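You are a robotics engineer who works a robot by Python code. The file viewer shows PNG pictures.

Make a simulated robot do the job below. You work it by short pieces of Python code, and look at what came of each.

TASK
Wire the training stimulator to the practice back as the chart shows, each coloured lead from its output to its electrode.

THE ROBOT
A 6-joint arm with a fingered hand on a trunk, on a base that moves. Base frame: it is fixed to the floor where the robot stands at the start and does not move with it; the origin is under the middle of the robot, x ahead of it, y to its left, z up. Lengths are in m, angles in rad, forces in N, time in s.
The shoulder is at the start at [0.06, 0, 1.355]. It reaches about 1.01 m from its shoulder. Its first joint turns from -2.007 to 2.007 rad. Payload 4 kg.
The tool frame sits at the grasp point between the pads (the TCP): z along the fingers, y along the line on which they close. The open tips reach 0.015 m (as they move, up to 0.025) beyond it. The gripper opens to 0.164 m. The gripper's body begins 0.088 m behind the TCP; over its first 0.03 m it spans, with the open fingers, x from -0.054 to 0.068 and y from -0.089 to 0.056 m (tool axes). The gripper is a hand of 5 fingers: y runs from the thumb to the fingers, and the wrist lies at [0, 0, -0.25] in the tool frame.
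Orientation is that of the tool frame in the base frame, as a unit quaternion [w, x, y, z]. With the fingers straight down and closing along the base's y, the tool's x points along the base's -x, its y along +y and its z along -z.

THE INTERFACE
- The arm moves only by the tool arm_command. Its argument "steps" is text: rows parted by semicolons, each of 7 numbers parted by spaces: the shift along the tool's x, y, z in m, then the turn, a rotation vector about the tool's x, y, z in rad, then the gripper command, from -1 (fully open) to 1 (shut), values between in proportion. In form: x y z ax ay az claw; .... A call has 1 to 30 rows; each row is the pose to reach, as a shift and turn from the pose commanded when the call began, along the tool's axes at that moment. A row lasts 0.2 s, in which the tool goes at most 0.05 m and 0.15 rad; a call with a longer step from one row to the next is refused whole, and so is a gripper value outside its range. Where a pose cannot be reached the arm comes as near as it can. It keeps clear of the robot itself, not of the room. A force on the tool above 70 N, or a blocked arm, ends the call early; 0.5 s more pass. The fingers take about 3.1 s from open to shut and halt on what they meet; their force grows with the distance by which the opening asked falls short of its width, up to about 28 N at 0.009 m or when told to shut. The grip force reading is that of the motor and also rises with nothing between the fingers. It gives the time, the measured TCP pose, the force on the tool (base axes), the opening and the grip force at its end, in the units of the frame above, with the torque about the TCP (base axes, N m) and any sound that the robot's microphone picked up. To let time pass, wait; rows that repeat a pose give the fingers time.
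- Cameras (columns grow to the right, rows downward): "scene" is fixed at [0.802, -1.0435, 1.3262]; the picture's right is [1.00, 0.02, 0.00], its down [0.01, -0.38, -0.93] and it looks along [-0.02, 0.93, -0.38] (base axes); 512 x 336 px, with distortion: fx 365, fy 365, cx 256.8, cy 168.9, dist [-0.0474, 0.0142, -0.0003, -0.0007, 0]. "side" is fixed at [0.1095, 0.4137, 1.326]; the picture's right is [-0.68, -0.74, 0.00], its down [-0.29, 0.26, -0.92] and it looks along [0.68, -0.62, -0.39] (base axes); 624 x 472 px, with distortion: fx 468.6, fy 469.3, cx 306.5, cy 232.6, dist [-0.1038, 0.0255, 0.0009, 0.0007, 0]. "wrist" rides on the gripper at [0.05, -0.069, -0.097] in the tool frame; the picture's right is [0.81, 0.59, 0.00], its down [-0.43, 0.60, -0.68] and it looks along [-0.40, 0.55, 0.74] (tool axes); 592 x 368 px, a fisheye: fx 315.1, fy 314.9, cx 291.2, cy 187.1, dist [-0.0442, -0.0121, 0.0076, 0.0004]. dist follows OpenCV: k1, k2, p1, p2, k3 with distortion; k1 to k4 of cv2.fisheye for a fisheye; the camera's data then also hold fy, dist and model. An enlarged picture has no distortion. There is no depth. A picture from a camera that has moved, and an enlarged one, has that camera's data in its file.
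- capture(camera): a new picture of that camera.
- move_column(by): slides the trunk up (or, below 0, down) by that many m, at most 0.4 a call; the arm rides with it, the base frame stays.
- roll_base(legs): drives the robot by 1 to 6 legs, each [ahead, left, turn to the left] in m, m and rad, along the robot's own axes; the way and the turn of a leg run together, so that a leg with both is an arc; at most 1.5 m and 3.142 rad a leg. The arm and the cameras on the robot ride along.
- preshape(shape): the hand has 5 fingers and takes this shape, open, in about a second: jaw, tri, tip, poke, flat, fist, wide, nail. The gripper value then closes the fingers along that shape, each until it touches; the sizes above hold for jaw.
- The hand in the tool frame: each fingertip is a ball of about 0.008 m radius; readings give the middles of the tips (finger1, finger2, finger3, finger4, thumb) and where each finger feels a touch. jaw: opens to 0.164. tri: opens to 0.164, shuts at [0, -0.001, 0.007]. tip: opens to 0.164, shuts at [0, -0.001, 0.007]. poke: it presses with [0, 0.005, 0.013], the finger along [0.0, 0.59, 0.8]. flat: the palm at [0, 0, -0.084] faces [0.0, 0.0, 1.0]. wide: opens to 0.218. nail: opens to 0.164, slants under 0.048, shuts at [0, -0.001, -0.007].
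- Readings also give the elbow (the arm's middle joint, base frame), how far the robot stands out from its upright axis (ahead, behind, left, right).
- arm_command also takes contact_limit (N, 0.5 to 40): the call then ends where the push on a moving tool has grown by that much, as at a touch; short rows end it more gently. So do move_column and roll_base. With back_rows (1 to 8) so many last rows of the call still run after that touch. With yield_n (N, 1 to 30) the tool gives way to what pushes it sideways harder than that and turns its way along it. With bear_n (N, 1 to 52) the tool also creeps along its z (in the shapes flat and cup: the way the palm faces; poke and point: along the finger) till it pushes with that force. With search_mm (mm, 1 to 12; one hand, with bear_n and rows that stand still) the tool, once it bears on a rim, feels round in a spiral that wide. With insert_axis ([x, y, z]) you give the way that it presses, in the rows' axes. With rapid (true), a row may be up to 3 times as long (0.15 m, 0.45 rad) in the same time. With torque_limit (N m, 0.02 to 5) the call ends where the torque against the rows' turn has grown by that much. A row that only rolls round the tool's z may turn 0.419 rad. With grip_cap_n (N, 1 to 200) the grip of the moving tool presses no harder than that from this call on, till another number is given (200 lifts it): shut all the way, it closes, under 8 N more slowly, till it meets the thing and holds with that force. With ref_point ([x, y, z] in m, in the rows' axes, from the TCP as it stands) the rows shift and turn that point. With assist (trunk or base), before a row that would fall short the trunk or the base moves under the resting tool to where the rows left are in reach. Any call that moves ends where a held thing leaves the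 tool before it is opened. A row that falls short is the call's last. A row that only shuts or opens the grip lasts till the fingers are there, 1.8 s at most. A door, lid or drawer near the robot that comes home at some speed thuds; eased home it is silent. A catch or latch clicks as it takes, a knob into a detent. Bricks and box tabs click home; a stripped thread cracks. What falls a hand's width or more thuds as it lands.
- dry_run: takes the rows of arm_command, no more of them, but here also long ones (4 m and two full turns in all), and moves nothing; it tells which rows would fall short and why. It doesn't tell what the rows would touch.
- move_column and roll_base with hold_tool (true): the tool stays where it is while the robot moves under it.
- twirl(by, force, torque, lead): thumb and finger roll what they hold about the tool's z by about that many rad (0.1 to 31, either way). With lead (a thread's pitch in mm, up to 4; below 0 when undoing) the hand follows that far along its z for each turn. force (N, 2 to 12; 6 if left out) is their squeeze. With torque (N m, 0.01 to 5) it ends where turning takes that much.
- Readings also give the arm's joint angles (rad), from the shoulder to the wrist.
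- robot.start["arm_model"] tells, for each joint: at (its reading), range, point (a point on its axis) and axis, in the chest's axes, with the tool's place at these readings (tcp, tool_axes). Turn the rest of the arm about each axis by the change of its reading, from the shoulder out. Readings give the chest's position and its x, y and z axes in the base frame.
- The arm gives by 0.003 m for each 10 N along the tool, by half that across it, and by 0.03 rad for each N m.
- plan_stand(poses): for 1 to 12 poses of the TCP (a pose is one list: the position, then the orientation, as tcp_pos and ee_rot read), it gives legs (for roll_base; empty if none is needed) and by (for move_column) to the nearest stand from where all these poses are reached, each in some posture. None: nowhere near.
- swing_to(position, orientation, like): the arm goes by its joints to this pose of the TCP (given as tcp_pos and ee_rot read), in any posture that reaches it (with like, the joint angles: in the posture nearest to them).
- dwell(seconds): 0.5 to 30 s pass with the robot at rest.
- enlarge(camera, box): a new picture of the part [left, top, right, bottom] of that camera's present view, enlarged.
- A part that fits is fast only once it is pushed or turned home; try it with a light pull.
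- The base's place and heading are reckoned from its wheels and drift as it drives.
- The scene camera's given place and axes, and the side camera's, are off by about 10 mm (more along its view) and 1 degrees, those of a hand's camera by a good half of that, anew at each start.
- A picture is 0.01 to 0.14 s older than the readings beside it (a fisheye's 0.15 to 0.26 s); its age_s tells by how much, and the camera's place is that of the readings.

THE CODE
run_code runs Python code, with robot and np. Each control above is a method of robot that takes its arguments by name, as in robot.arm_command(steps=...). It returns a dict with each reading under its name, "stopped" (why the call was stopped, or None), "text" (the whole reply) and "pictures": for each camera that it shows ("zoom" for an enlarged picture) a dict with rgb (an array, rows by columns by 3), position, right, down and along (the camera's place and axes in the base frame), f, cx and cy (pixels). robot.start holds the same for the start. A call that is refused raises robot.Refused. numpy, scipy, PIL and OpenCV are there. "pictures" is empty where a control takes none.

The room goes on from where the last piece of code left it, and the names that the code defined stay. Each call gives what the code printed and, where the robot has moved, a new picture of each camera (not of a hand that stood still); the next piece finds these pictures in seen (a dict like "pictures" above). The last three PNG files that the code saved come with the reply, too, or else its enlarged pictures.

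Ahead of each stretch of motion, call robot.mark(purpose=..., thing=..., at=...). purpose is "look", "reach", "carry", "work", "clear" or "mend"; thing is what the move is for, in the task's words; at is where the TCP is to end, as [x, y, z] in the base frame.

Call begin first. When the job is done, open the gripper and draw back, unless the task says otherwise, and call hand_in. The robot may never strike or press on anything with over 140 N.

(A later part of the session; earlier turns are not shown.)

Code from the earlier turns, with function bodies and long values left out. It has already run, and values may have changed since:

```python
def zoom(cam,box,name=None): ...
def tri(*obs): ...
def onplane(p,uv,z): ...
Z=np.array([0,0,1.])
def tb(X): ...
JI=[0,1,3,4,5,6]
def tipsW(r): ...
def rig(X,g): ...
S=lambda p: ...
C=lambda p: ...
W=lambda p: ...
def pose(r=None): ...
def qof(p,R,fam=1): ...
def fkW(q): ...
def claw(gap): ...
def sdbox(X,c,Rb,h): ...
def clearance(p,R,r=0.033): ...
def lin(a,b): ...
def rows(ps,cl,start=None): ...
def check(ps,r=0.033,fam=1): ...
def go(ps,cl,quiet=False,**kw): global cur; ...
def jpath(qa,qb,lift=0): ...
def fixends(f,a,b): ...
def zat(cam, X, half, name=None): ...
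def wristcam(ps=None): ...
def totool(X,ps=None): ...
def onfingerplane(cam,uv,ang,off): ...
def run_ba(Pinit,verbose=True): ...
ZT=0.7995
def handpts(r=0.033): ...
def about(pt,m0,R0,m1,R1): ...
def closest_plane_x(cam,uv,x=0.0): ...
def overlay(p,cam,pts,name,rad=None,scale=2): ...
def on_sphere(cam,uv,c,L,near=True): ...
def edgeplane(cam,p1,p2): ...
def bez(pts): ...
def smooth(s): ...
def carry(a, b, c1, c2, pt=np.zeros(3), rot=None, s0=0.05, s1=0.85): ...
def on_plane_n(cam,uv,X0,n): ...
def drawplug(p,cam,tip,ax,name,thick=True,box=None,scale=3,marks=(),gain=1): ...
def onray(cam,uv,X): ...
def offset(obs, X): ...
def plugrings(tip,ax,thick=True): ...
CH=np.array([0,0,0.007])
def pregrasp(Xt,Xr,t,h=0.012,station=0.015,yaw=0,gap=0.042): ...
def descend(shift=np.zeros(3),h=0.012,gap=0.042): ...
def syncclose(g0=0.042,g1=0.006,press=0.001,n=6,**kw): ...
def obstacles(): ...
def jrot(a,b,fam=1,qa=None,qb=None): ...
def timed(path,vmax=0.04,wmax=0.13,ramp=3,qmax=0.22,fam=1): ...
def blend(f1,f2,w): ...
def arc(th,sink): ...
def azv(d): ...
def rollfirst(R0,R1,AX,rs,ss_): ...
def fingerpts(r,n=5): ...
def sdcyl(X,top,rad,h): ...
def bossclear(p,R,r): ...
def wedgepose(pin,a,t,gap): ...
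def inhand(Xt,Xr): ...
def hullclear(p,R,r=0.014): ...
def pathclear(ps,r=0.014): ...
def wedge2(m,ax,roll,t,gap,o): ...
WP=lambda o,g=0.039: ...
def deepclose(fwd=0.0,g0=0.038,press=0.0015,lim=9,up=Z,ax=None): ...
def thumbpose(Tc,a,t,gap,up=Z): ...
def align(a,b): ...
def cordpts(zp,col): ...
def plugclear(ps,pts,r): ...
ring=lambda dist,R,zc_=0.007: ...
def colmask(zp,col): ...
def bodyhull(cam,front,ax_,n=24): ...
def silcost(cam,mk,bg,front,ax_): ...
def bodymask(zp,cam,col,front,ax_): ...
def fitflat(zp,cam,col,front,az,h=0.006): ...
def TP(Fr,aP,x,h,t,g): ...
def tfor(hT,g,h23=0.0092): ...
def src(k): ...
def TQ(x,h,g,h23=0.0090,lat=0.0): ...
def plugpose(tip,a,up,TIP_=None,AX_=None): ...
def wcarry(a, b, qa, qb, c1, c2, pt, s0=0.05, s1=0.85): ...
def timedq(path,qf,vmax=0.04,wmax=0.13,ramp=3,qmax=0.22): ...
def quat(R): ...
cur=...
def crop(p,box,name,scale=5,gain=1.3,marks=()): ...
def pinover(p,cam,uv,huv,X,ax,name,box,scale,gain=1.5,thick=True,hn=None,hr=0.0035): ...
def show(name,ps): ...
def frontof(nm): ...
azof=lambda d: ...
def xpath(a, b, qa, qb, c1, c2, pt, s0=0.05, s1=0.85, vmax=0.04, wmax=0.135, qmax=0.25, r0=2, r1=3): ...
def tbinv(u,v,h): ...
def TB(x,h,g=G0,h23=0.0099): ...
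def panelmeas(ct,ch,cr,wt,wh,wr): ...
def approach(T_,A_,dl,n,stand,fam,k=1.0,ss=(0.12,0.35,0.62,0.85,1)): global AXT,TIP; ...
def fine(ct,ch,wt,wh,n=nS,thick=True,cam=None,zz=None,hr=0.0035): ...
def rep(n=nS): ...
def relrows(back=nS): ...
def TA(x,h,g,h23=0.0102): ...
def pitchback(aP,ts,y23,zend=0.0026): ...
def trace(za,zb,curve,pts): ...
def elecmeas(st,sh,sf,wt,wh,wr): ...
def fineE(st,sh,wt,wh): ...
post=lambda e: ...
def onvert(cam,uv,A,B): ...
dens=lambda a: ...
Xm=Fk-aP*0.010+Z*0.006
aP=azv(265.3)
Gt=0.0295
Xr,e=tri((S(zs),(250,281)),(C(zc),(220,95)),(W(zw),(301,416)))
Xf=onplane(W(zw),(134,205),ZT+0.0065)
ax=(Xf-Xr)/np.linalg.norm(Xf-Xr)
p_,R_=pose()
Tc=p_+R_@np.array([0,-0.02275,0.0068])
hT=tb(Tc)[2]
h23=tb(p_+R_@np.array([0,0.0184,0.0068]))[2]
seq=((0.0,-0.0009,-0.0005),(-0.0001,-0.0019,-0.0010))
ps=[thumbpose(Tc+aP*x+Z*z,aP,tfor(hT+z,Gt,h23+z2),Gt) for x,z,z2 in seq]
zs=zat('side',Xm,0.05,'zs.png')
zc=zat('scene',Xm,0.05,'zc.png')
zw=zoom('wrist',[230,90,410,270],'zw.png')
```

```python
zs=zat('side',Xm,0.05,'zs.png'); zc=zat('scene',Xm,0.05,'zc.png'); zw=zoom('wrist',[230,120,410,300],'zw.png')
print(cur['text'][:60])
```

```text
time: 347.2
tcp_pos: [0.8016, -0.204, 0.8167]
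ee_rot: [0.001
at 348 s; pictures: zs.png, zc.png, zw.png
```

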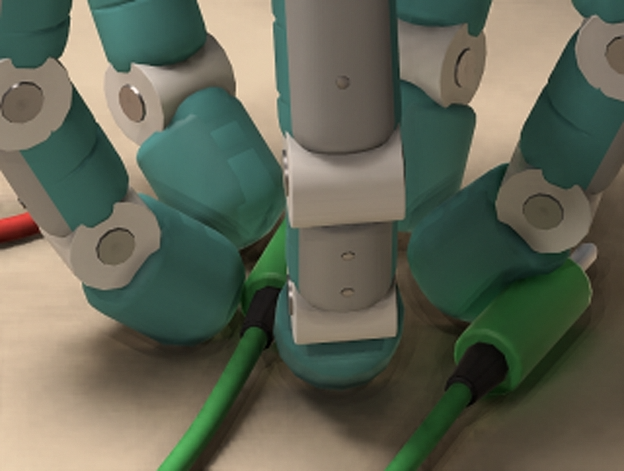

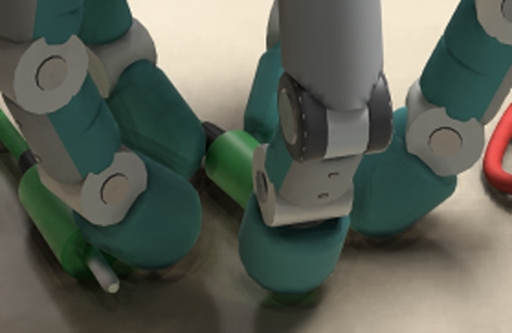

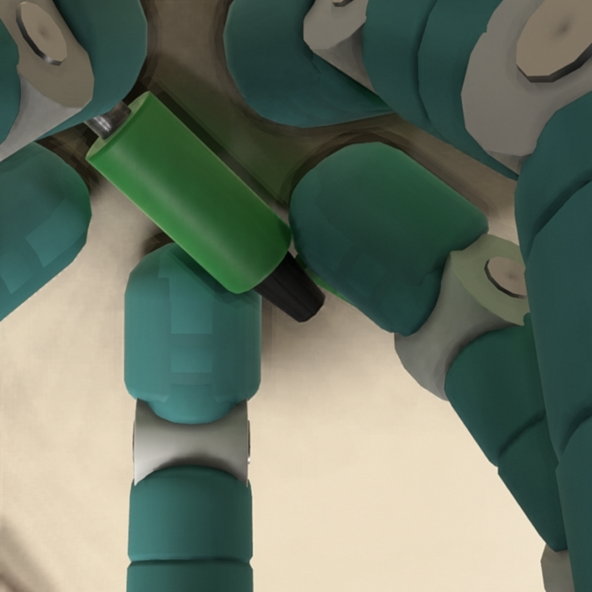

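```python
for c in ('scene','wrist','side'): robot.capture(camera=c)
zs=zat('side',Xm,0.051,'zs.png'); zc=zat('scene',Xm,0.052,'zc.png'); zw=zoom('wrist',[230,90,410,270],'zw.png')
print(zw.get('age_s'),zc.get('age_s'),zs.get('age_s'))
```

```text
0.2 0.025 0.029
at 348 s; pictures: zs.png, zc.png, zw.png
```

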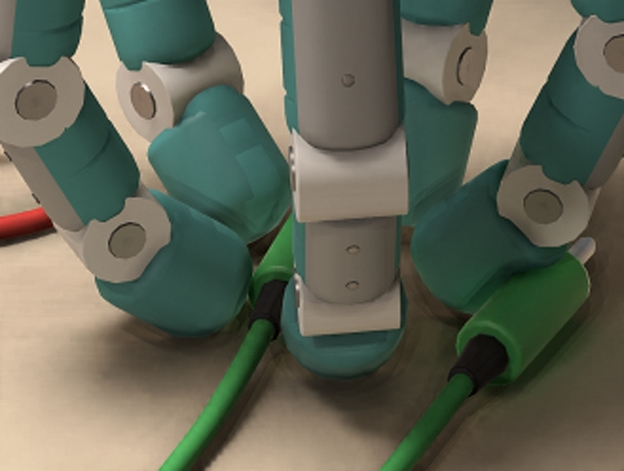

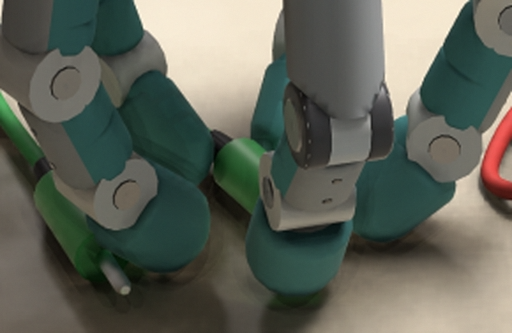

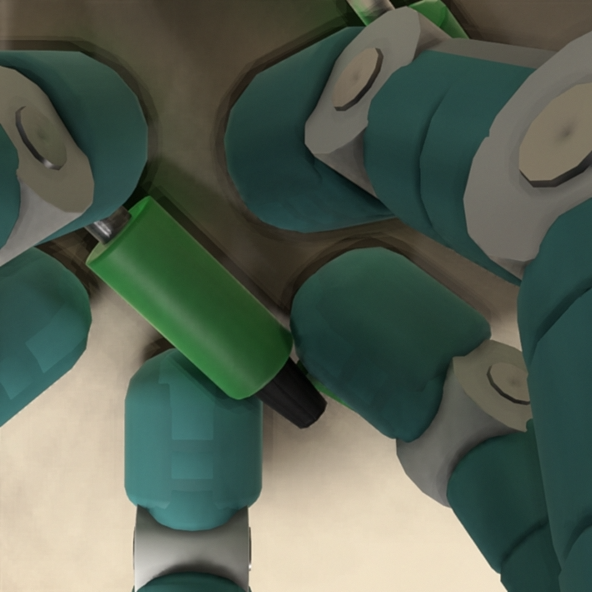

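```python
Fk=tbinv(0.6755,-0.4945,0.006); aP=azv(276); pa=pose(); pb=TP(Fk,aP,0.0,0.0255,14,Gt)
ps=timed(carry(pa,pb,Z*0.016,Z*0.003,pt=CH,s0=0.15,s1=1),vmax=0.006,wmax=0.07,ramp=1); print(len(ps),[qof(*x,1)[[4,5]].round(2) for x in ps])
robot.mark(purpose='mend',thing='green lead, thick plug',at=list(map(float,pb[0])))
r=go(ps,claw(Gt))
print(np.array([tb(x) for x in tipsW(cur)]).round(4))
zs=zat('side',Xm,0.05,'zs.png'); zc=zat('scene',Xm,0.05,'zc.png'); zw=zoom('wrist',[230,80,410,260],'zw.png')
```

```text
8 [array([-0.46,  0.07]), array([-0.54,  0.08]), array([-0.75,  0.08]), array([-0.97,  0.1 ]), array([-1.18,  0.13]), array([-1.35,  0.17]), array([-1.45,  0.22]), array([-1.49,  0.24])]
time: 349.5
tcp_pos: [0.801, -0.1908, 0.8248]
ee_rot: [0.027, -0.238, 0.963, -0.121]
ft_force: [0.2, 0.0, -0.9]
wrist_torque: [-0.04, -0.01, 0.03]
finger_gap: 0.029
grip_force: 0.0
shape: jaw
fingertips: [[0.021, -0.0073, 0.0059], [0.013, 0.0186, 0.0061], [-0.0132, 0.019, 0.0058], [-0.0211, -0.0066, 0.0067], [-0.0005, -0.0216, 0.0067]]
joint angles: [-0.41, 1.127, 0.0, 1.97, -1.466, 0.246, -0.19]
elbow: [0.7163, -0.1615, 1.4683]
joints allow a turn about the tool's z of: [3.142, -2.793]
trunk travel left (down, up): [-0.883, 0.107]
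robot x, y, heading: [0.3492, -0.2908, -0.01]
stands out: [0.511, 0.328, 0.308, 0.308]
chest position: [0.3523, -0.2888, 1.3546]
chest axes: [[1.0, -0.0073, -0.0016], [0.0073, 1.0, -0.0017], [0.0016, 0.0017, 1.0]]
[[ 0.6548 -0.4826  0.0215]
 [ 0.6601 -0.4568  0.0149]
 [ 0.6861 -0.4535  0.0149]
 [ 0.6966 -0.4776  0.0203]
 [ 0.6777 -0.4942  0.0241]]
at 350 s; pictures: scene, wrist, side, zs.png, zc.png, zw.png
```

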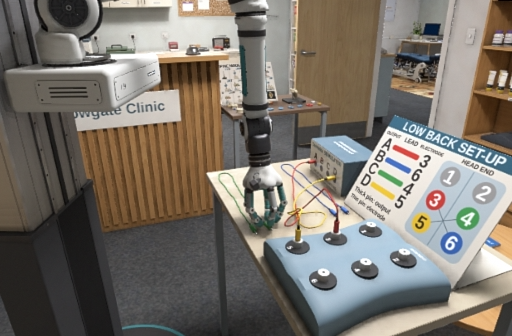

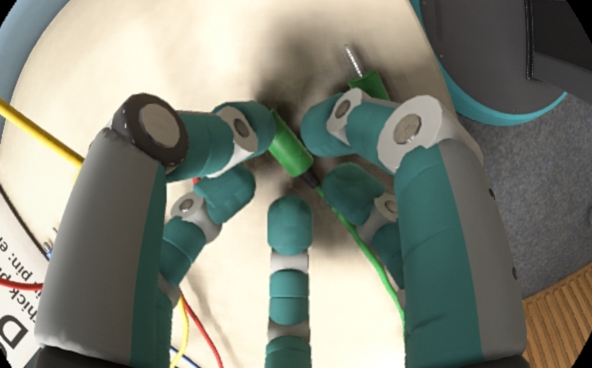

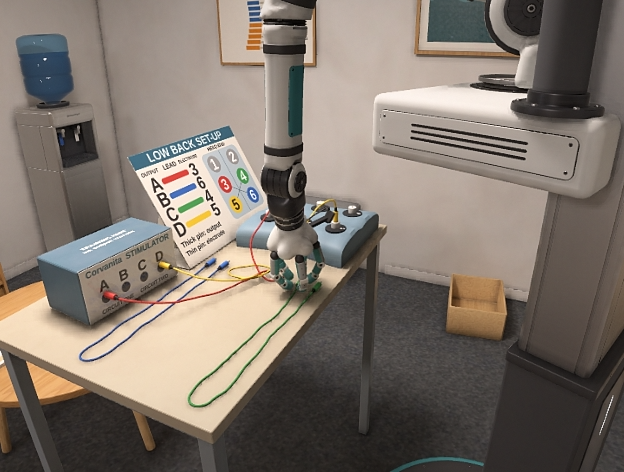

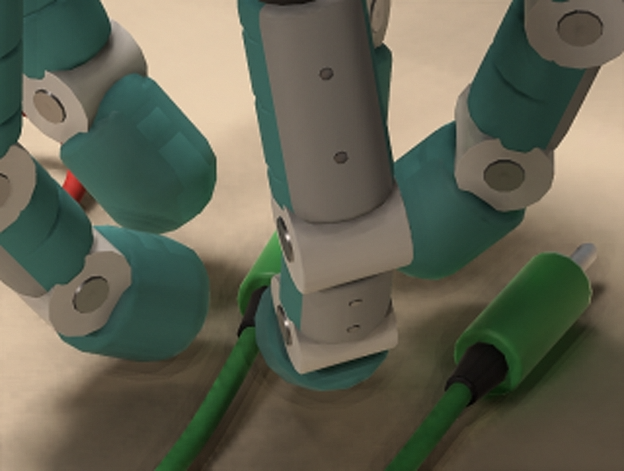

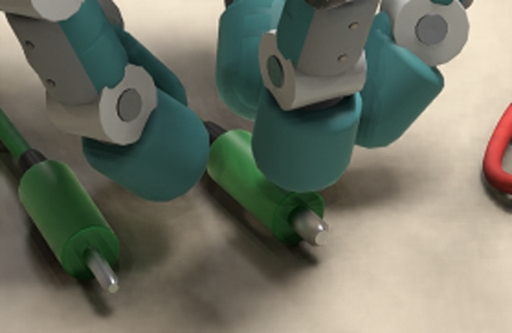

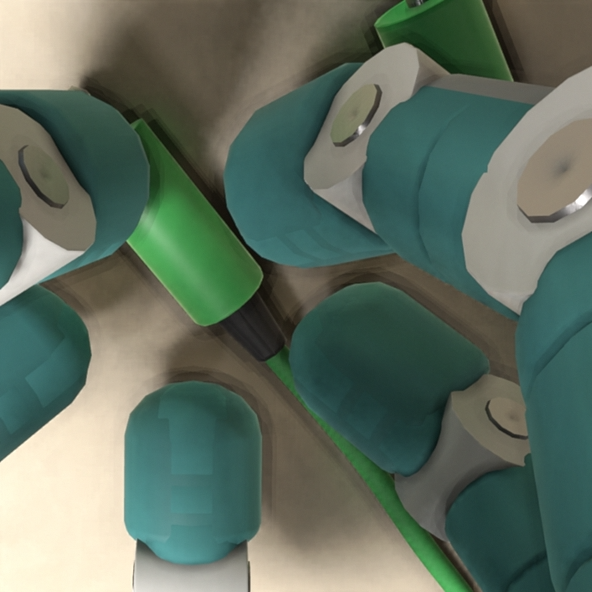

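```python
import inspect
names=[k for k,v in list(globals().items()) if inspect.isfunction(v)]
def srcf(name):
    f=globals()[name]
    import linecache
    fn=f.__code__.co_filename
    L=linecache.cache[fn][2]
    i=f.__code__.co_firstlineno-1
    out=[L[i]]
    for l in L[i+1:]:
        if l.strip()=='' or l[0] in ' \t': out.append(l)
        else: break
    return ''.join(out).rstrip()
for k in ['pose','tipsW','claw','go','rows','timed','thumbpose','TP','tfor','TB','TA','pitchback','zoom','zat','onplane','drawplug','Rgrip','tb','tbinv','azv','azof','S','C','W','fitflat','show']:
    try: print(srcf(k)); print()
    except Exception as e: print(k,'ERR',e)
```

```text
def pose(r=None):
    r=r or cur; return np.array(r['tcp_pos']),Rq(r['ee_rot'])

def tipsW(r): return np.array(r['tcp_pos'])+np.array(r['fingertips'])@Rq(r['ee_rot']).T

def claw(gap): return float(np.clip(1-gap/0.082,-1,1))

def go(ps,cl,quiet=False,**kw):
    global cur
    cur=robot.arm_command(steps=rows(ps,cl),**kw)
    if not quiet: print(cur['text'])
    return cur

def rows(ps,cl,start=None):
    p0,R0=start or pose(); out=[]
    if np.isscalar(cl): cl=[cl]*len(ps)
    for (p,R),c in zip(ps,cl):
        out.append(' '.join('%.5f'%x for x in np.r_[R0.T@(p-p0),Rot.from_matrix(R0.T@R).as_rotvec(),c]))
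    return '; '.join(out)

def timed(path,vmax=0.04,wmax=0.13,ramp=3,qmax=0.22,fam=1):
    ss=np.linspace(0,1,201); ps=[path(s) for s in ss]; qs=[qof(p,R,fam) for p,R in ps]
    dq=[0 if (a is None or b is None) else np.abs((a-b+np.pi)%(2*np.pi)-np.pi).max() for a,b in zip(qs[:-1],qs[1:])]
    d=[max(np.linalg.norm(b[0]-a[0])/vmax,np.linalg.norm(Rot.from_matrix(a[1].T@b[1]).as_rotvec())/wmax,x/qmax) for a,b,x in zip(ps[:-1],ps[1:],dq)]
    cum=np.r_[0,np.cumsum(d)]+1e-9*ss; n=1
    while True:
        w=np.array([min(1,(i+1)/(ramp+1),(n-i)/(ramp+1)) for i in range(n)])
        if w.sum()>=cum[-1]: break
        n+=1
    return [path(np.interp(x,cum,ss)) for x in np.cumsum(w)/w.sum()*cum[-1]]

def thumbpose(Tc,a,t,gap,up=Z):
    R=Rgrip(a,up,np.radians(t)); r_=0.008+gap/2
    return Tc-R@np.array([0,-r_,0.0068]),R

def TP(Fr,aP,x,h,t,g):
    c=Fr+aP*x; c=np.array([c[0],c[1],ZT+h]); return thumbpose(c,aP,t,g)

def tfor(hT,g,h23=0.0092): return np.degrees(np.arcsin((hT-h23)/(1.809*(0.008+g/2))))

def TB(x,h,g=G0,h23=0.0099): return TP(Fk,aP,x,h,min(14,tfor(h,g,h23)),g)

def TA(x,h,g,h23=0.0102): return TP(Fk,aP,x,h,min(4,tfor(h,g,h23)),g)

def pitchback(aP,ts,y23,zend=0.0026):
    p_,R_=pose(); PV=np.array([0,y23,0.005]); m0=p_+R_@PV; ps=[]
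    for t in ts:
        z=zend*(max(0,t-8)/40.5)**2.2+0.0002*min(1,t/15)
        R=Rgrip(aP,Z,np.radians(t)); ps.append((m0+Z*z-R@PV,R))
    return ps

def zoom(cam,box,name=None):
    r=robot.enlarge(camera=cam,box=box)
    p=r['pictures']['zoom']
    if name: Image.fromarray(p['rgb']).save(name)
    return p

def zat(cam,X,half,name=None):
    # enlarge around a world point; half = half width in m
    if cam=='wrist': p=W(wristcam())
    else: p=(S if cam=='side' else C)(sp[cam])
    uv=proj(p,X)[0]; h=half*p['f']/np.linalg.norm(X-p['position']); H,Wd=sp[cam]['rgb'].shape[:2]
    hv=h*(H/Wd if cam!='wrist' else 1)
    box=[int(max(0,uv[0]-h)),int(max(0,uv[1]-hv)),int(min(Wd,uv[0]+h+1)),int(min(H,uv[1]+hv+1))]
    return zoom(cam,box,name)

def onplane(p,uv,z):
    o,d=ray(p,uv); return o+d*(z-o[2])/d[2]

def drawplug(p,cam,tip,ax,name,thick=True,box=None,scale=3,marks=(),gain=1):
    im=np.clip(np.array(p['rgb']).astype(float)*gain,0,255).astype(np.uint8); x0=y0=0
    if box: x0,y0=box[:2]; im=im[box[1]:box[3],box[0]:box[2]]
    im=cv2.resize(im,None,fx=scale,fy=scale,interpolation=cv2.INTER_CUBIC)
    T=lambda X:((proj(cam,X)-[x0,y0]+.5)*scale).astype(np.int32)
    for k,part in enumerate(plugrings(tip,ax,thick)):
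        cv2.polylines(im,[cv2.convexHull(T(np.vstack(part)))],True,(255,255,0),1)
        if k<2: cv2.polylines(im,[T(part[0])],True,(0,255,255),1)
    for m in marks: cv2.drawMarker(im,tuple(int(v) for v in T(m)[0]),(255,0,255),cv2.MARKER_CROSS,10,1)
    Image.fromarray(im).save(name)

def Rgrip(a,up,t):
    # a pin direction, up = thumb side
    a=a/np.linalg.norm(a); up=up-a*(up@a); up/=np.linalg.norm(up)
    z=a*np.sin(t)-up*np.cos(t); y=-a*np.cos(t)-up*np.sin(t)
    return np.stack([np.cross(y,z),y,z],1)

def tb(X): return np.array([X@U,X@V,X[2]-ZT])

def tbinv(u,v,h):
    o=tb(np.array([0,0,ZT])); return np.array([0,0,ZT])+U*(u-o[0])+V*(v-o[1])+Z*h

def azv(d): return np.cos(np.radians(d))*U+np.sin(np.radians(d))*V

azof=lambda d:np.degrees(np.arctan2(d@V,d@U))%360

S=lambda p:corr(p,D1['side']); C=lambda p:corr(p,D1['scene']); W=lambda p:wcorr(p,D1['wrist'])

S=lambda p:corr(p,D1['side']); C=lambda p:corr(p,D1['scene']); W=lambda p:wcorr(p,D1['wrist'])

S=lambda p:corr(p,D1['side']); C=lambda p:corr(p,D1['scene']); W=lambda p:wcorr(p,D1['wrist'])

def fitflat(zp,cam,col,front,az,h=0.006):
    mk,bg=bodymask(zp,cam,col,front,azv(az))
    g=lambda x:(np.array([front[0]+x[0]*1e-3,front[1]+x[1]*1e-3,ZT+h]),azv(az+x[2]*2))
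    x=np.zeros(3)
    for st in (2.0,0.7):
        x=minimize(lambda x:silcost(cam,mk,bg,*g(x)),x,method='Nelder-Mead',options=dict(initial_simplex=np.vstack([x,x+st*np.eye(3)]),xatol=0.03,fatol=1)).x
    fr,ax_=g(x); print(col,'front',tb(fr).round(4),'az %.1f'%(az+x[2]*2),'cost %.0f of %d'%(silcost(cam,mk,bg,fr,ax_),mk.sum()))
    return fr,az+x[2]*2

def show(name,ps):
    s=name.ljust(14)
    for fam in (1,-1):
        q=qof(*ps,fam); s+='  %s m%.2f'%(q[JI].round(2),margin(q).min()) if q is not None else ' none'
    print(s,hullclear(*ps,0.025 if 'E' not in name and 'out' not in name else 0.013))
at 350 s; pictures: none, as the robot has not moved
```

```python
print(cur['text'])
print([tb(x).round(4) for x in tipsW(cur)])
zw=zoom('wrist',[230,80,410,260],'a.png')
Xg=tbinv(0.678,-0.49,0.007)
zc=zat('scene',Xg,0.05,'b.png')
zs=zat('side',Xg,0.05,'c.png')
print(zw['rgb'].shape,zc['rgb'].shape,zs['rgb'].shape)
```

```text
time: 349.5
tcp_pos: [0.801, -0.1908, 0.8248]
ee_rot: [0.027, -0.238, 0.963, -0.121]
ft_force: [0.2, 0.0, -0.9]
wrist_torque: [-0.04, -0.01, 0.03]
finger_gap: 0.029
grip_force: 0.0
shape: jaw
fingertips: [[0.021, -0.0073, 0.0059], [0.013, 0.0186, 0.0061], [-0.0132, 0.019, 0.0058], [-0.0211, -0.0066, 0.0067], [-0.0005, -0.0216, 0.0067]]
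joint angles: [-0.41, 1.127, 0.0, 1.97, -1.466, 0.246, -0.19]
elbow: [0.7163, -0.1615, 1.4683]
joints allow a turn about the tool's z of: [3.142, -2.793]
trunk travel left (down, up): [-0.883, 0.107]
robot x, y, heading: [0.3492, -0.2908, -0.01]
stands out: [0.511, 0.328, 0.308, 0.308]
chest position: [0.3523, -0.2888, 1.3546]
chest axes: [[1.0, -0.0073, -0.0016], [0.0073, 1.0, -0.0017], [0.0016, 0.0017, 1.0]]
[array([ 0.6548, -0.4826,  0.0215]), array([ 0.6601, -0.4568,  0.0149]), array([ 0.6861, -0.4535,  0.0149]), array([ 0.6966, -0.4776,  0.0203]), array([ 0.6777, -0.4942,  0.0241])]
(592, 592, 3) (333, 512, 3) (471, 624, 3)
at 350 s; pictures: a.png, b.png, c.png
```

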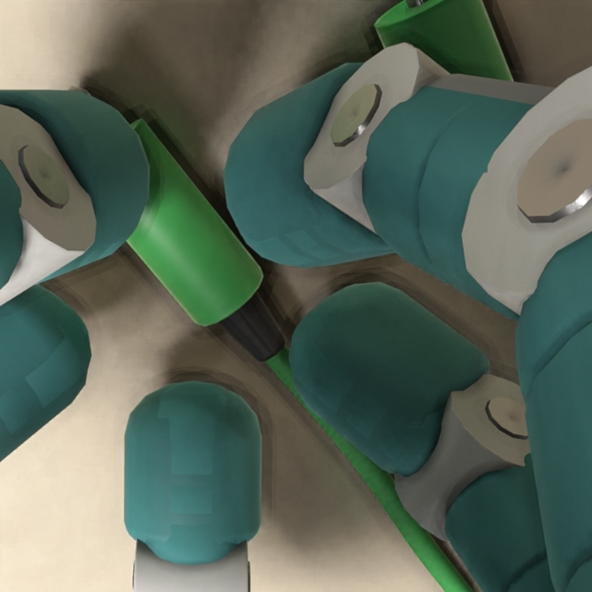

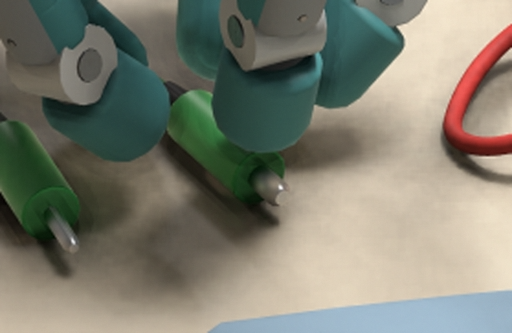

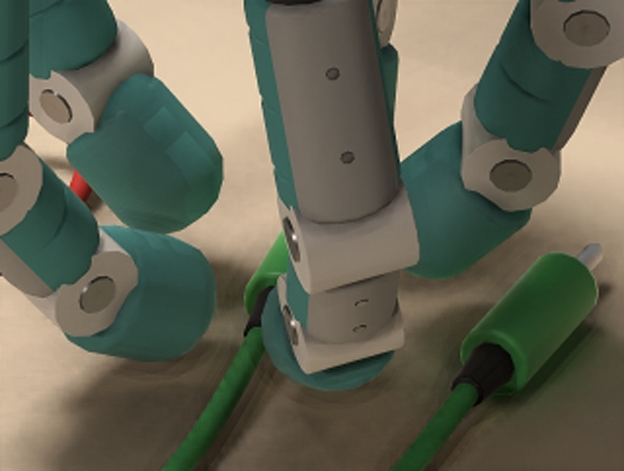

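```python
h=0.0068
cw,cc,cs=W(zw),C(zc),S(zs)
for n,c,uv in [('w relief',cw,(272,351)),('w rear ctr',cw,(232,301)),('c tip',cc,(279,197)),('c front',cc,(261,179)),('s relief',cs,(253,329))]:
    print(n,tb(onplane(c,uv,ZT+h)).round(4))
print(tb(tri((cw,(272,351)),(cs,(253,329)))[0]) if True else '')
rel=onplane(cw,(272,351),ZT+h)
tipc=onplane(cc,(279,197),ZT+h)
print(azof(tipc-rel),np.linalg.norm(tipc-rel))
for az in (280,):
    a=azv(az); tip=rel+a*0.047
    print('tip',tb(tip).round(4),'front',tb(tip-a*0.009).round(4))
    drawplug(zw,cw,tip,a,'a.png',scale=1.5); drawplug(zc,cc,tip,a,'b.png',scale=2); drawplug(zs,cs,tip,a,'c.png',scale=1.5)
```

```text
w relief [ 0.6707 -0.4568  0.0068]
w rear ctr [ 0.6722 -0.4665  0.0068]
c tip [ 0.6783 -0.5037  0.0068]
c front [ 0.6774 -0.4962  0.0068]
s relief [ 0.6731 -0.4587  0.0068]
[ 0.6713 -0.4569  0.0077]
279.2093379165731 0.04755764286106716
tip [ 0.6788 -0.5031  0.0068] front [ 0.6773 -0.4942  0.0068]
at 350 s; pictures: a.png, b.png, c.png
```

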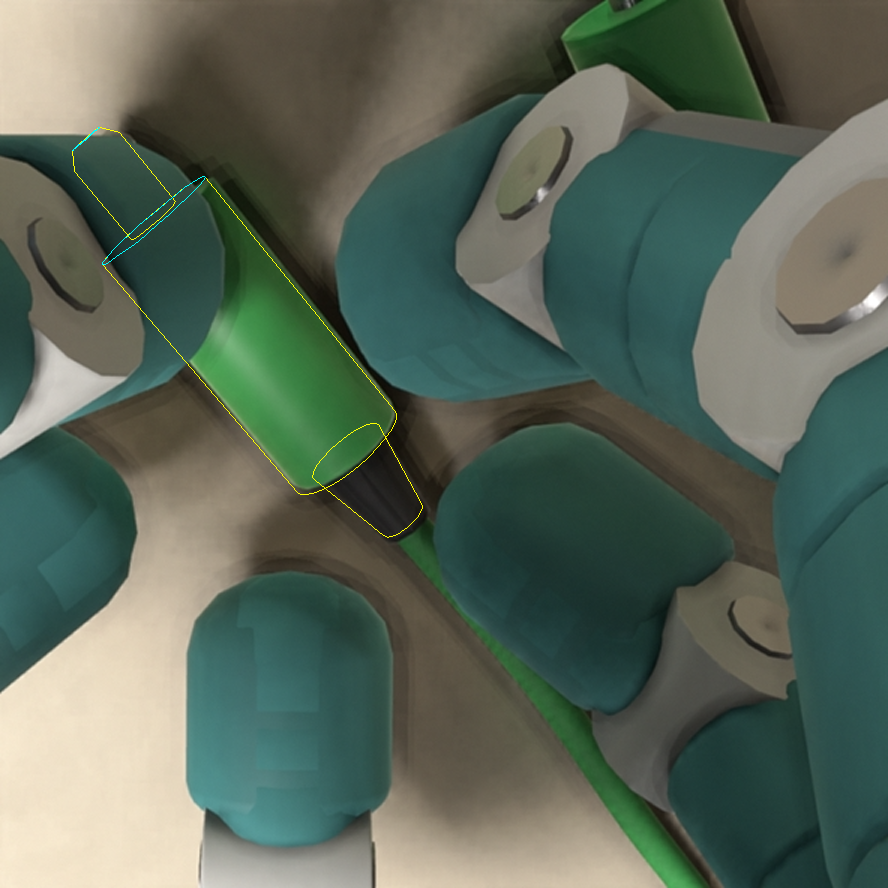

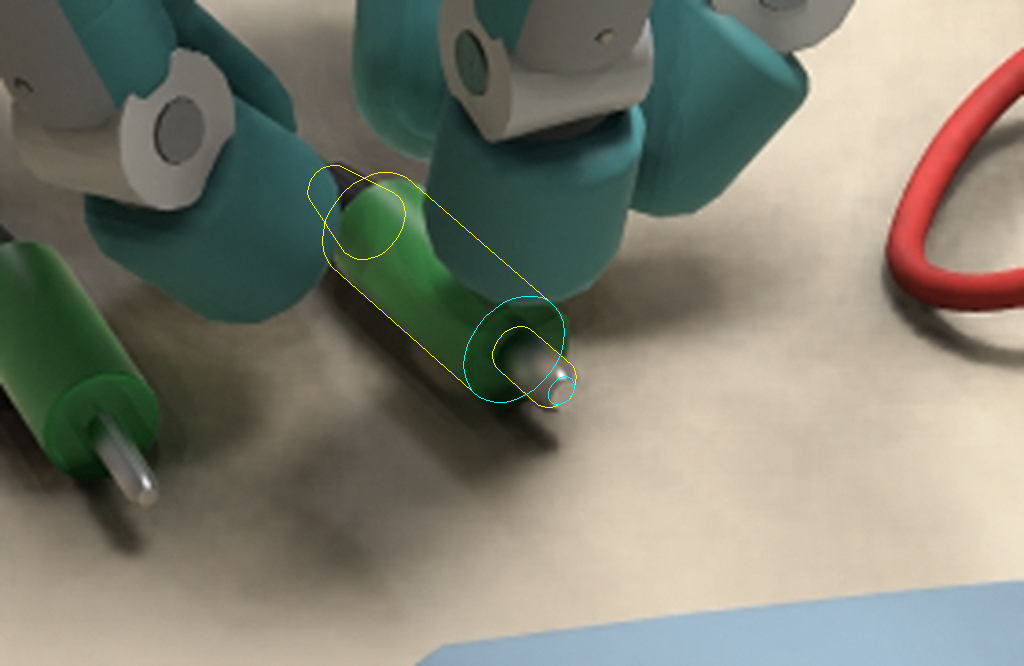

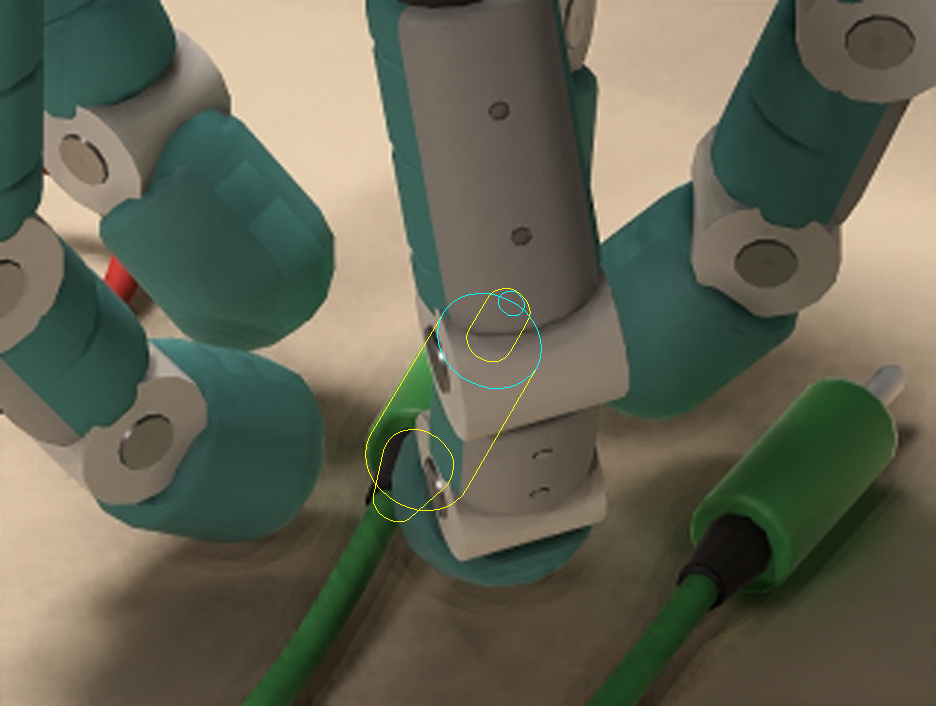

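```python
Fk=tbinv(0.6773,-0.4943,0.0068); aP=azv(280)
p_,R_=pose()
thm=p_+R_@np.array([0,-0.008-Gt/2,0.0068]); print('model thumb',tb(thm).round(4),'x',((thm-Fk)@aP).round(4),'az',azof(-R_[:,1]))
rowsx=[(0.0008,0.0228),(0.0008,0.0212),(0.0008,0.0198),(0.0008,0.0186),(0.0008,0.0177)]
ps=[TB(x,h,Gt,0.0112) for x,h in rowsx]
for p,R in ps: print(tb(p).round(4),qof(p,R,1)[JI].round(2))
```

```text
model thumb [ 0.6774 -0.4954  0.0243] x 0.0011 az 276.2422239096654
[ 0.6733 -0.4717  0.0239] [-0.4   1.13  1.98 -1.61  0.24 -0.12]
[ 0.6733 -0.4717  0.0223] [-0.4   1.14  1.98 -1.62  0.24 -0.11]
[ 0.6733 -0.4718  0.0217] [-0.38  1.13  1.97 -1.6   0.21 -0.15]
[ 0.6733 -0.4718  0.0212] [-0.36  1.13  1.97 -1.57  0.18 -0.2 ]
[ 0.6734 -0.4719  0.0208] [-0.35  1.13  1.97 -1.54  0.15 -0.24]
at 350 s; pictures: none, as the robot has not moved
```

```python
tG=9.0
ps=[TP(Fk,aP,0.0008,h,t,Gt) for h,t in [(0.0232,12),(0.0218,tG),(0.0203,tG),(0.0189,tG),(0.0177,tG)]]
robot.mark(purpose='reach',thing='green lead thick plug',at=[float(x) for x in ps[-1][0]])
r=go(ps,claw(Gt),quiet=True,contact_limit=9,grip_cap_n=1)
print(r['stopped'],r['ft_force'],[l for l in r['text'].split('\n') if 'touch' in l or 'feel' in l or 'sound' in l or 'heard' in l])
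p_,R_=pose(); thm=p_+R_@np.array([0,-0.008-Gt/2,0.0068]); print('model thumb',tb(thm).round(4),'x',((thm-Fk)@aP).round(4))
print([tb(x).round(4) for x in tipsW(cur)])
zw=zoom('wrist',[230,80,410,260]); zc=zat('scene',Xg,0.05)
drawplug(zw,W(zw),Fk+aP*0.009,aP,'a.png',scale=1.5); drawplug(zc,C(zc),Fk+aP*0.009,aP,'b.png',scale=2)
```

```text
None [1.8, -1.0, 4.9] ['touch: [-, -, -, -, [0.0004, -0.0209, 0.0129]]']
model thumb [ 0.6784 -0.4943  0.0194] x 0.0002
[array([ 0.655 , -0.4829,  0.0178]), array([ 0.6581, -0.4549,  0.0135]), array([ 0.6841, -0.4513,  0.0138]), array([ 0.6963, -0.4749,  0.0169]), array([ 0.6785, -0.4933,  0.0204])]
at 351 s; pictures: scene, wrist, side, a.png, b.png
```

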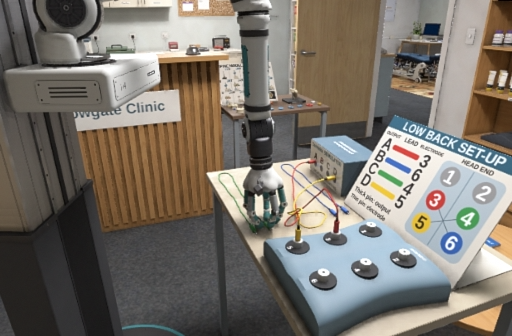

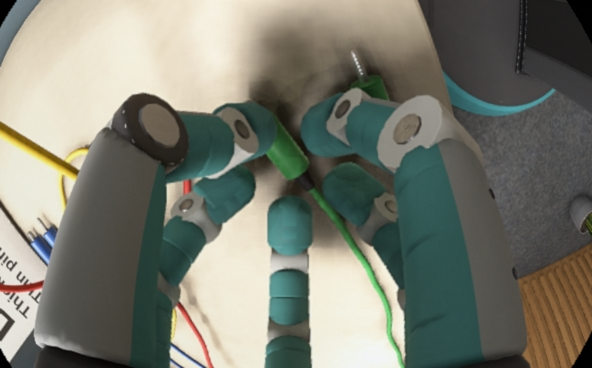

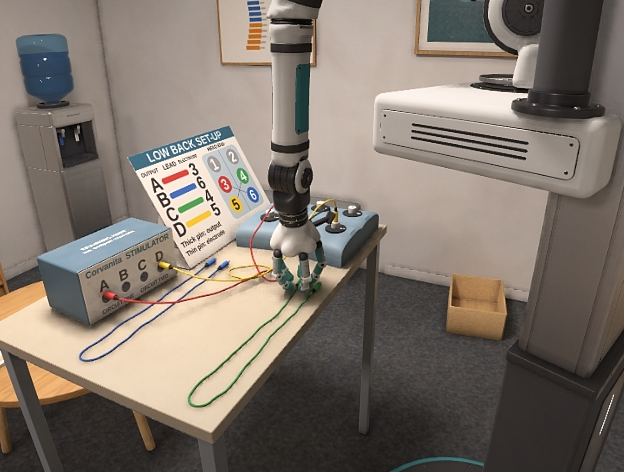

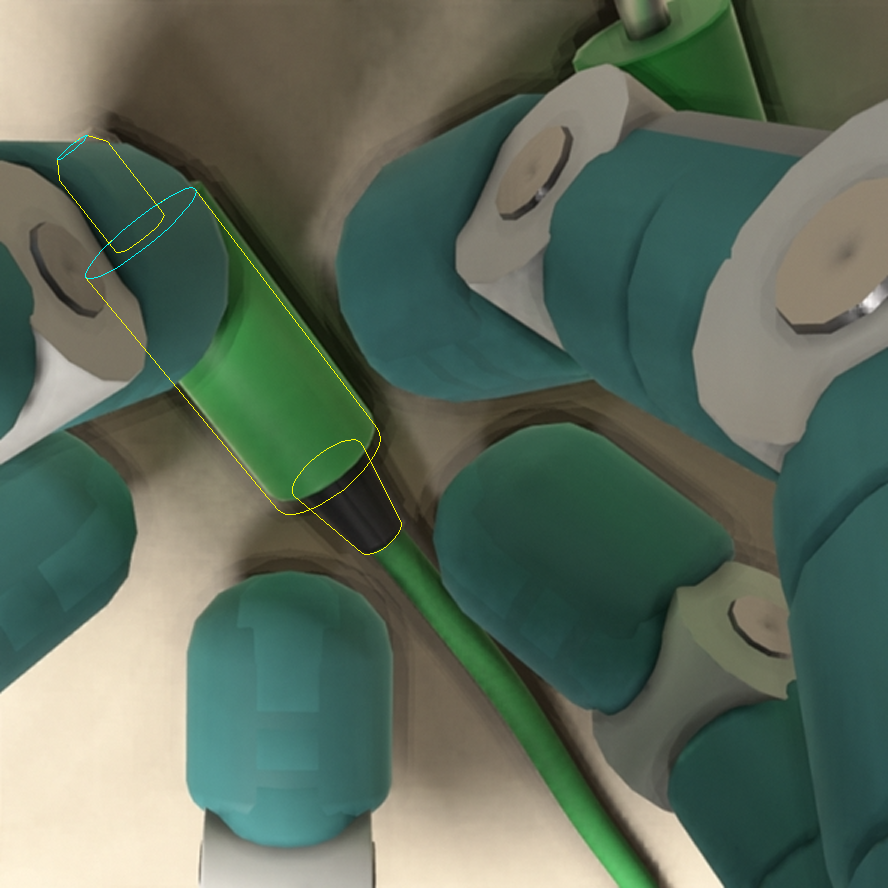

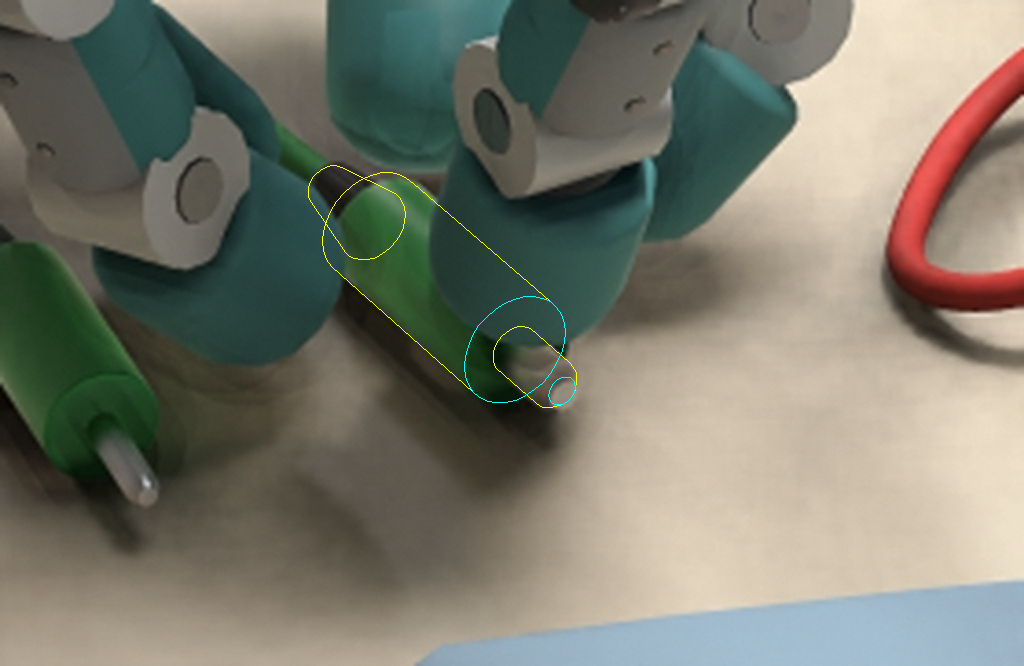

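```python
print(cur['text'])
F=np.array(cur['ft_force']); lat=np.cross(Z,aP)
print('F along',F@aP,'lat',F@lat,'lat dir',tb(Fk+lat)-tb(Fk))
p_,R_=pose(); tch=p_+R_@np.array([0.0004,-0.0209,0.0129]); th=tipsW(cur)[4]
print('touch',((tch-Fk)@aP).round(4),((tch-Fk)@lat).round(4),tb(tch)[2].round(4))
print('thumb',((th-Fk)@aP).round(4),((th-Fk)@lat).round(4),tb(th)[2].round(4))
for x in tipsW(cur): print(((x-Fk)@aP).round(4),((x-Fk)@lat).round(4),tb(x)[2].round(4))
print(azof(-R_[:,1]),np.degrees(np.arcsin(-R_[2,1])),np.degrees(np.arcsin(R_[2,0])))
```

```text
time: 350.9
tcp_pos: [0.8002, -0.1904, 0.822]
ee_rot: [0.022, -0.272, 0.959, -0.076]
ft_force: [1.8, -1.0, 4.9]
wrist_torque: [-0.13, -0.02, 0.01]
finger_gap: 0.0297
grip_force: 0.0
shape: jaw
fingertips: [[0.021, -0.0073, 0.0059], [0.013, 0.02, 0.0059], [-0.0132, 0.019, 0.0058], [-0.0211, -0.0066, 0.0067], [-0.0003, -0.0219, 0.0056]]
touch: [-, -, -, -, [0.0004, -0.0209, 0.0129]]
joint angles: [-0.354, 1.124, 0.0, 1.977, -1.525, 0.154, -0.255]
elbow: [0.7241, -0.1774, 1.469]
joints allow a turn about the tool's z of: [3.316, -2.793]
trunk travel left (down, up): [-0.883, 0.107]
robot x, y, heading: [0.3492, -0.2908, -0.01]
stands out: [0.511, 0.328, 0.308, 0.308]
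chest position: [0.3519, -0.2893, 1.3547]
chest axes: [[1.0, -0.0073, -0.0013], [0.0073, 1.0, -0.0013], [0.0013, 0.0013, 1.0]]
F along 1.7942568269931347 lat 1.0102684983649288 lat dir [0.9848 0.1736 0.    ]
touch -0.0006 0.0006 0.0131
thumb -0.0008 0.0013 0.0204
-0.0151 -0.02 0.0178
-0.0421 -0.012 0.0135
-0.0412 0.0142 0.0138
-0.0158 0.0221 0.0169
-0.0008 0.0013 0.0204
280.10238731862654 9.076196383456741 -0.04881967152735362
at 351 s; pictures: none, as the robot has not moved
```

```python
def go2(ps,cl,start,**kw):
    global cur,lastcmd
    cur=robot.arm_command(steps=rows(ps,cl,start),**kw); lastcmd=ps[-1]
    ex=[l for l in cur['text'].split('\n') if l.startswith('touch') or 'sound' in l or 'heard' in l or 'snap' in l]
    F=np.array(cur['ft_force'])
    print('stop',cur['stopped'],'F',F,'gap',cur['finger_gap'],'grip',cur['grip_force'],ex)
    return cur
def rept():
    la=np.cross(Z,aP); F=np.array(cur['ft_force']); print('F along %.1f lat %.1f z %.1f'%(F@aP,F@la,F[2]))
    for n,x in zip('f1 f2 f3 f4 th'.split(),tipsW(cur)): print(n,'x %.1f lat %.1f h %.1f'%((x-Fk)@aP*1e3,(x-Fk)@la*1e3,tb(x)[2]*1e3),end=' | ')
    print()
lastcmd=ps[-1]
ps=[TP(Fk+lat*l*1e-3,aP,x*1e-3,h*1e-3,tG,Gt) for x,l,h in [(1.4,-0.7,17.8),(2.0,-1.4,17.8),(2.9,-1.8,17.8),(4.0,-1.9,17.7),(5.1,-1.9,17.6),(6.0,-1.9,17.6)]]
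robot.mark(purpose='reach',thing='green lead thick plug',at=[float(x) for x in ps[-1][0]])
go2(ps,claw(Gt),lastcmd); rept()
zw=zoom('wrist',[230,80,410,260],'a.png'); zc=zat('scene',Xg,0.05,'b.png'); zs=zat('side',Xg,0.05,'c.png')
```

```text
stop None F [-0.4  0.7  0.3] gap 0.0295 grip 0.0 []
F along -0.8 lat 0.0 z 0.3
f1 x -10.0 lat -22.7 h 16.2 | f2 x -37.0 lat -14.7 h 12.0 | f3 x -36.0 lat 11.5 h 12.2 | f4 x -10.6 lat 19.4 h 15.3 | th x 7.1 lat -1.7 h 17.4 |
at 353 s; pictures: scene, wrist, side, a.png, b.png, c.png
```

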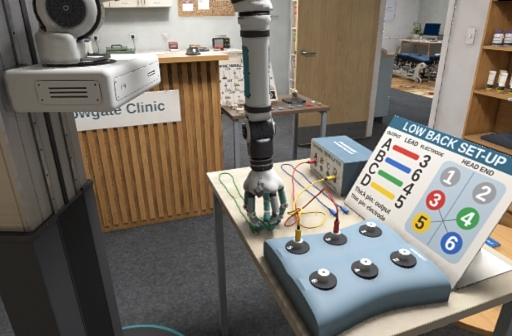

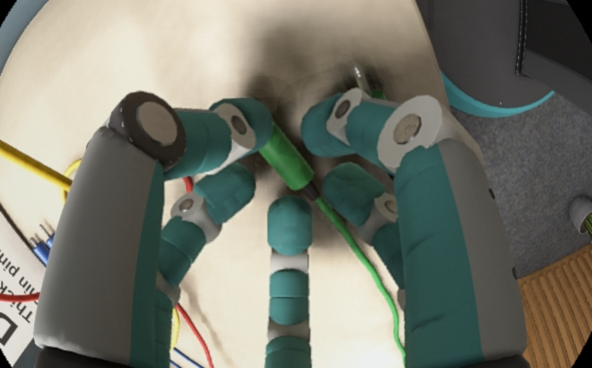

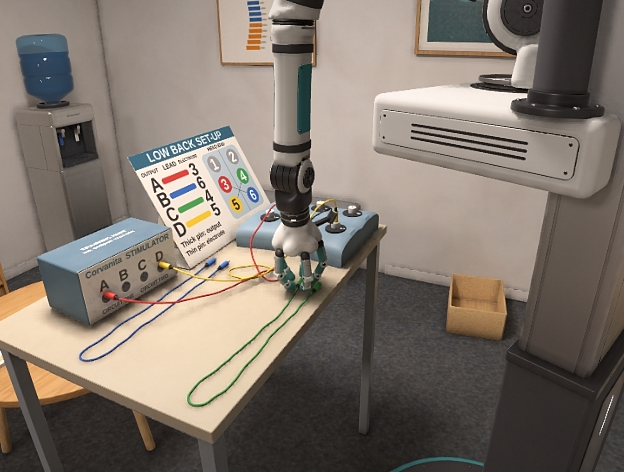

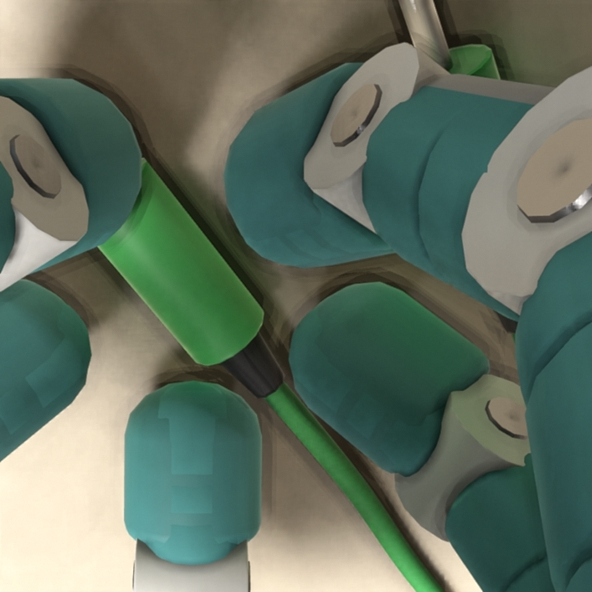

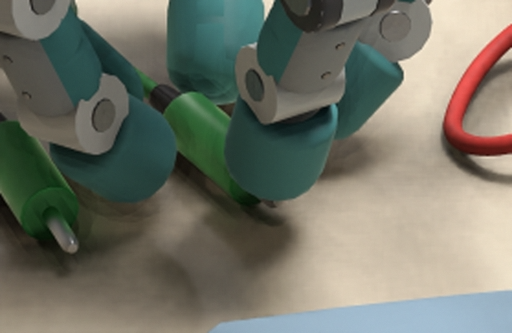

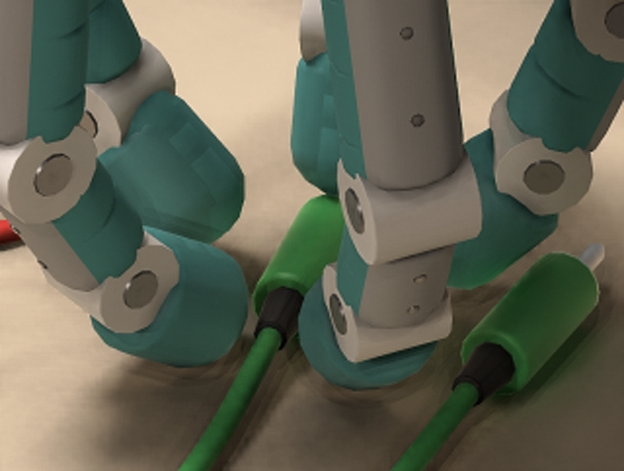

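```python
cw,cc,cs=W(zw),C(zc),S(zs)
X=tri((cw,(270,388)),(cs,(271,337)),(cc,(155,92)))
print(tb(X[0]).round(4),X[1:])
for n,c,uv in [('w relief',cw,(270,388)),('c relief',cc,(155,92)),('s relief',cs,(271,337)),('w rear',cw,(232,338))]:
    print(n,tb(onplane(c,uv,ZT+0.0068)).round(4))
rel=onplane(cw,(270,388),ZT+0.0068)
for az in (281,):
    a=azv(az); tip=rel+a*0.047
    print('tip',tb(tip).round(4),'front',tb(tip-a*0.009).round(4))
    drawplug(zw,cw,tip,a,'a.png',scale=1.5); drawplug(zc,cc,tip,a,'b.png',scale=2); drawplug(zs,cs,tip,a,'c.png',scale=1.5)
```

```text
[ 0.6699 -0.4584  0.0067] ([0.0013474471831598114, 0.00047003184704844255, 0.0011849410451209752],)
w relief [ 0.6709 -0.4593  0.0068]
c relief [ 0.6693 -0.457   0.0068]
s relief [ 0.6692 -0.4576  0.0068]
w rear [ 0.6724 -0.4693  0.0068]
tip [ 0.6799 -0.5054  0.0068] front [ 0.6781 -0.4966  0.0068]
at 353 s; pictures: a.png, b.png, c.png
```

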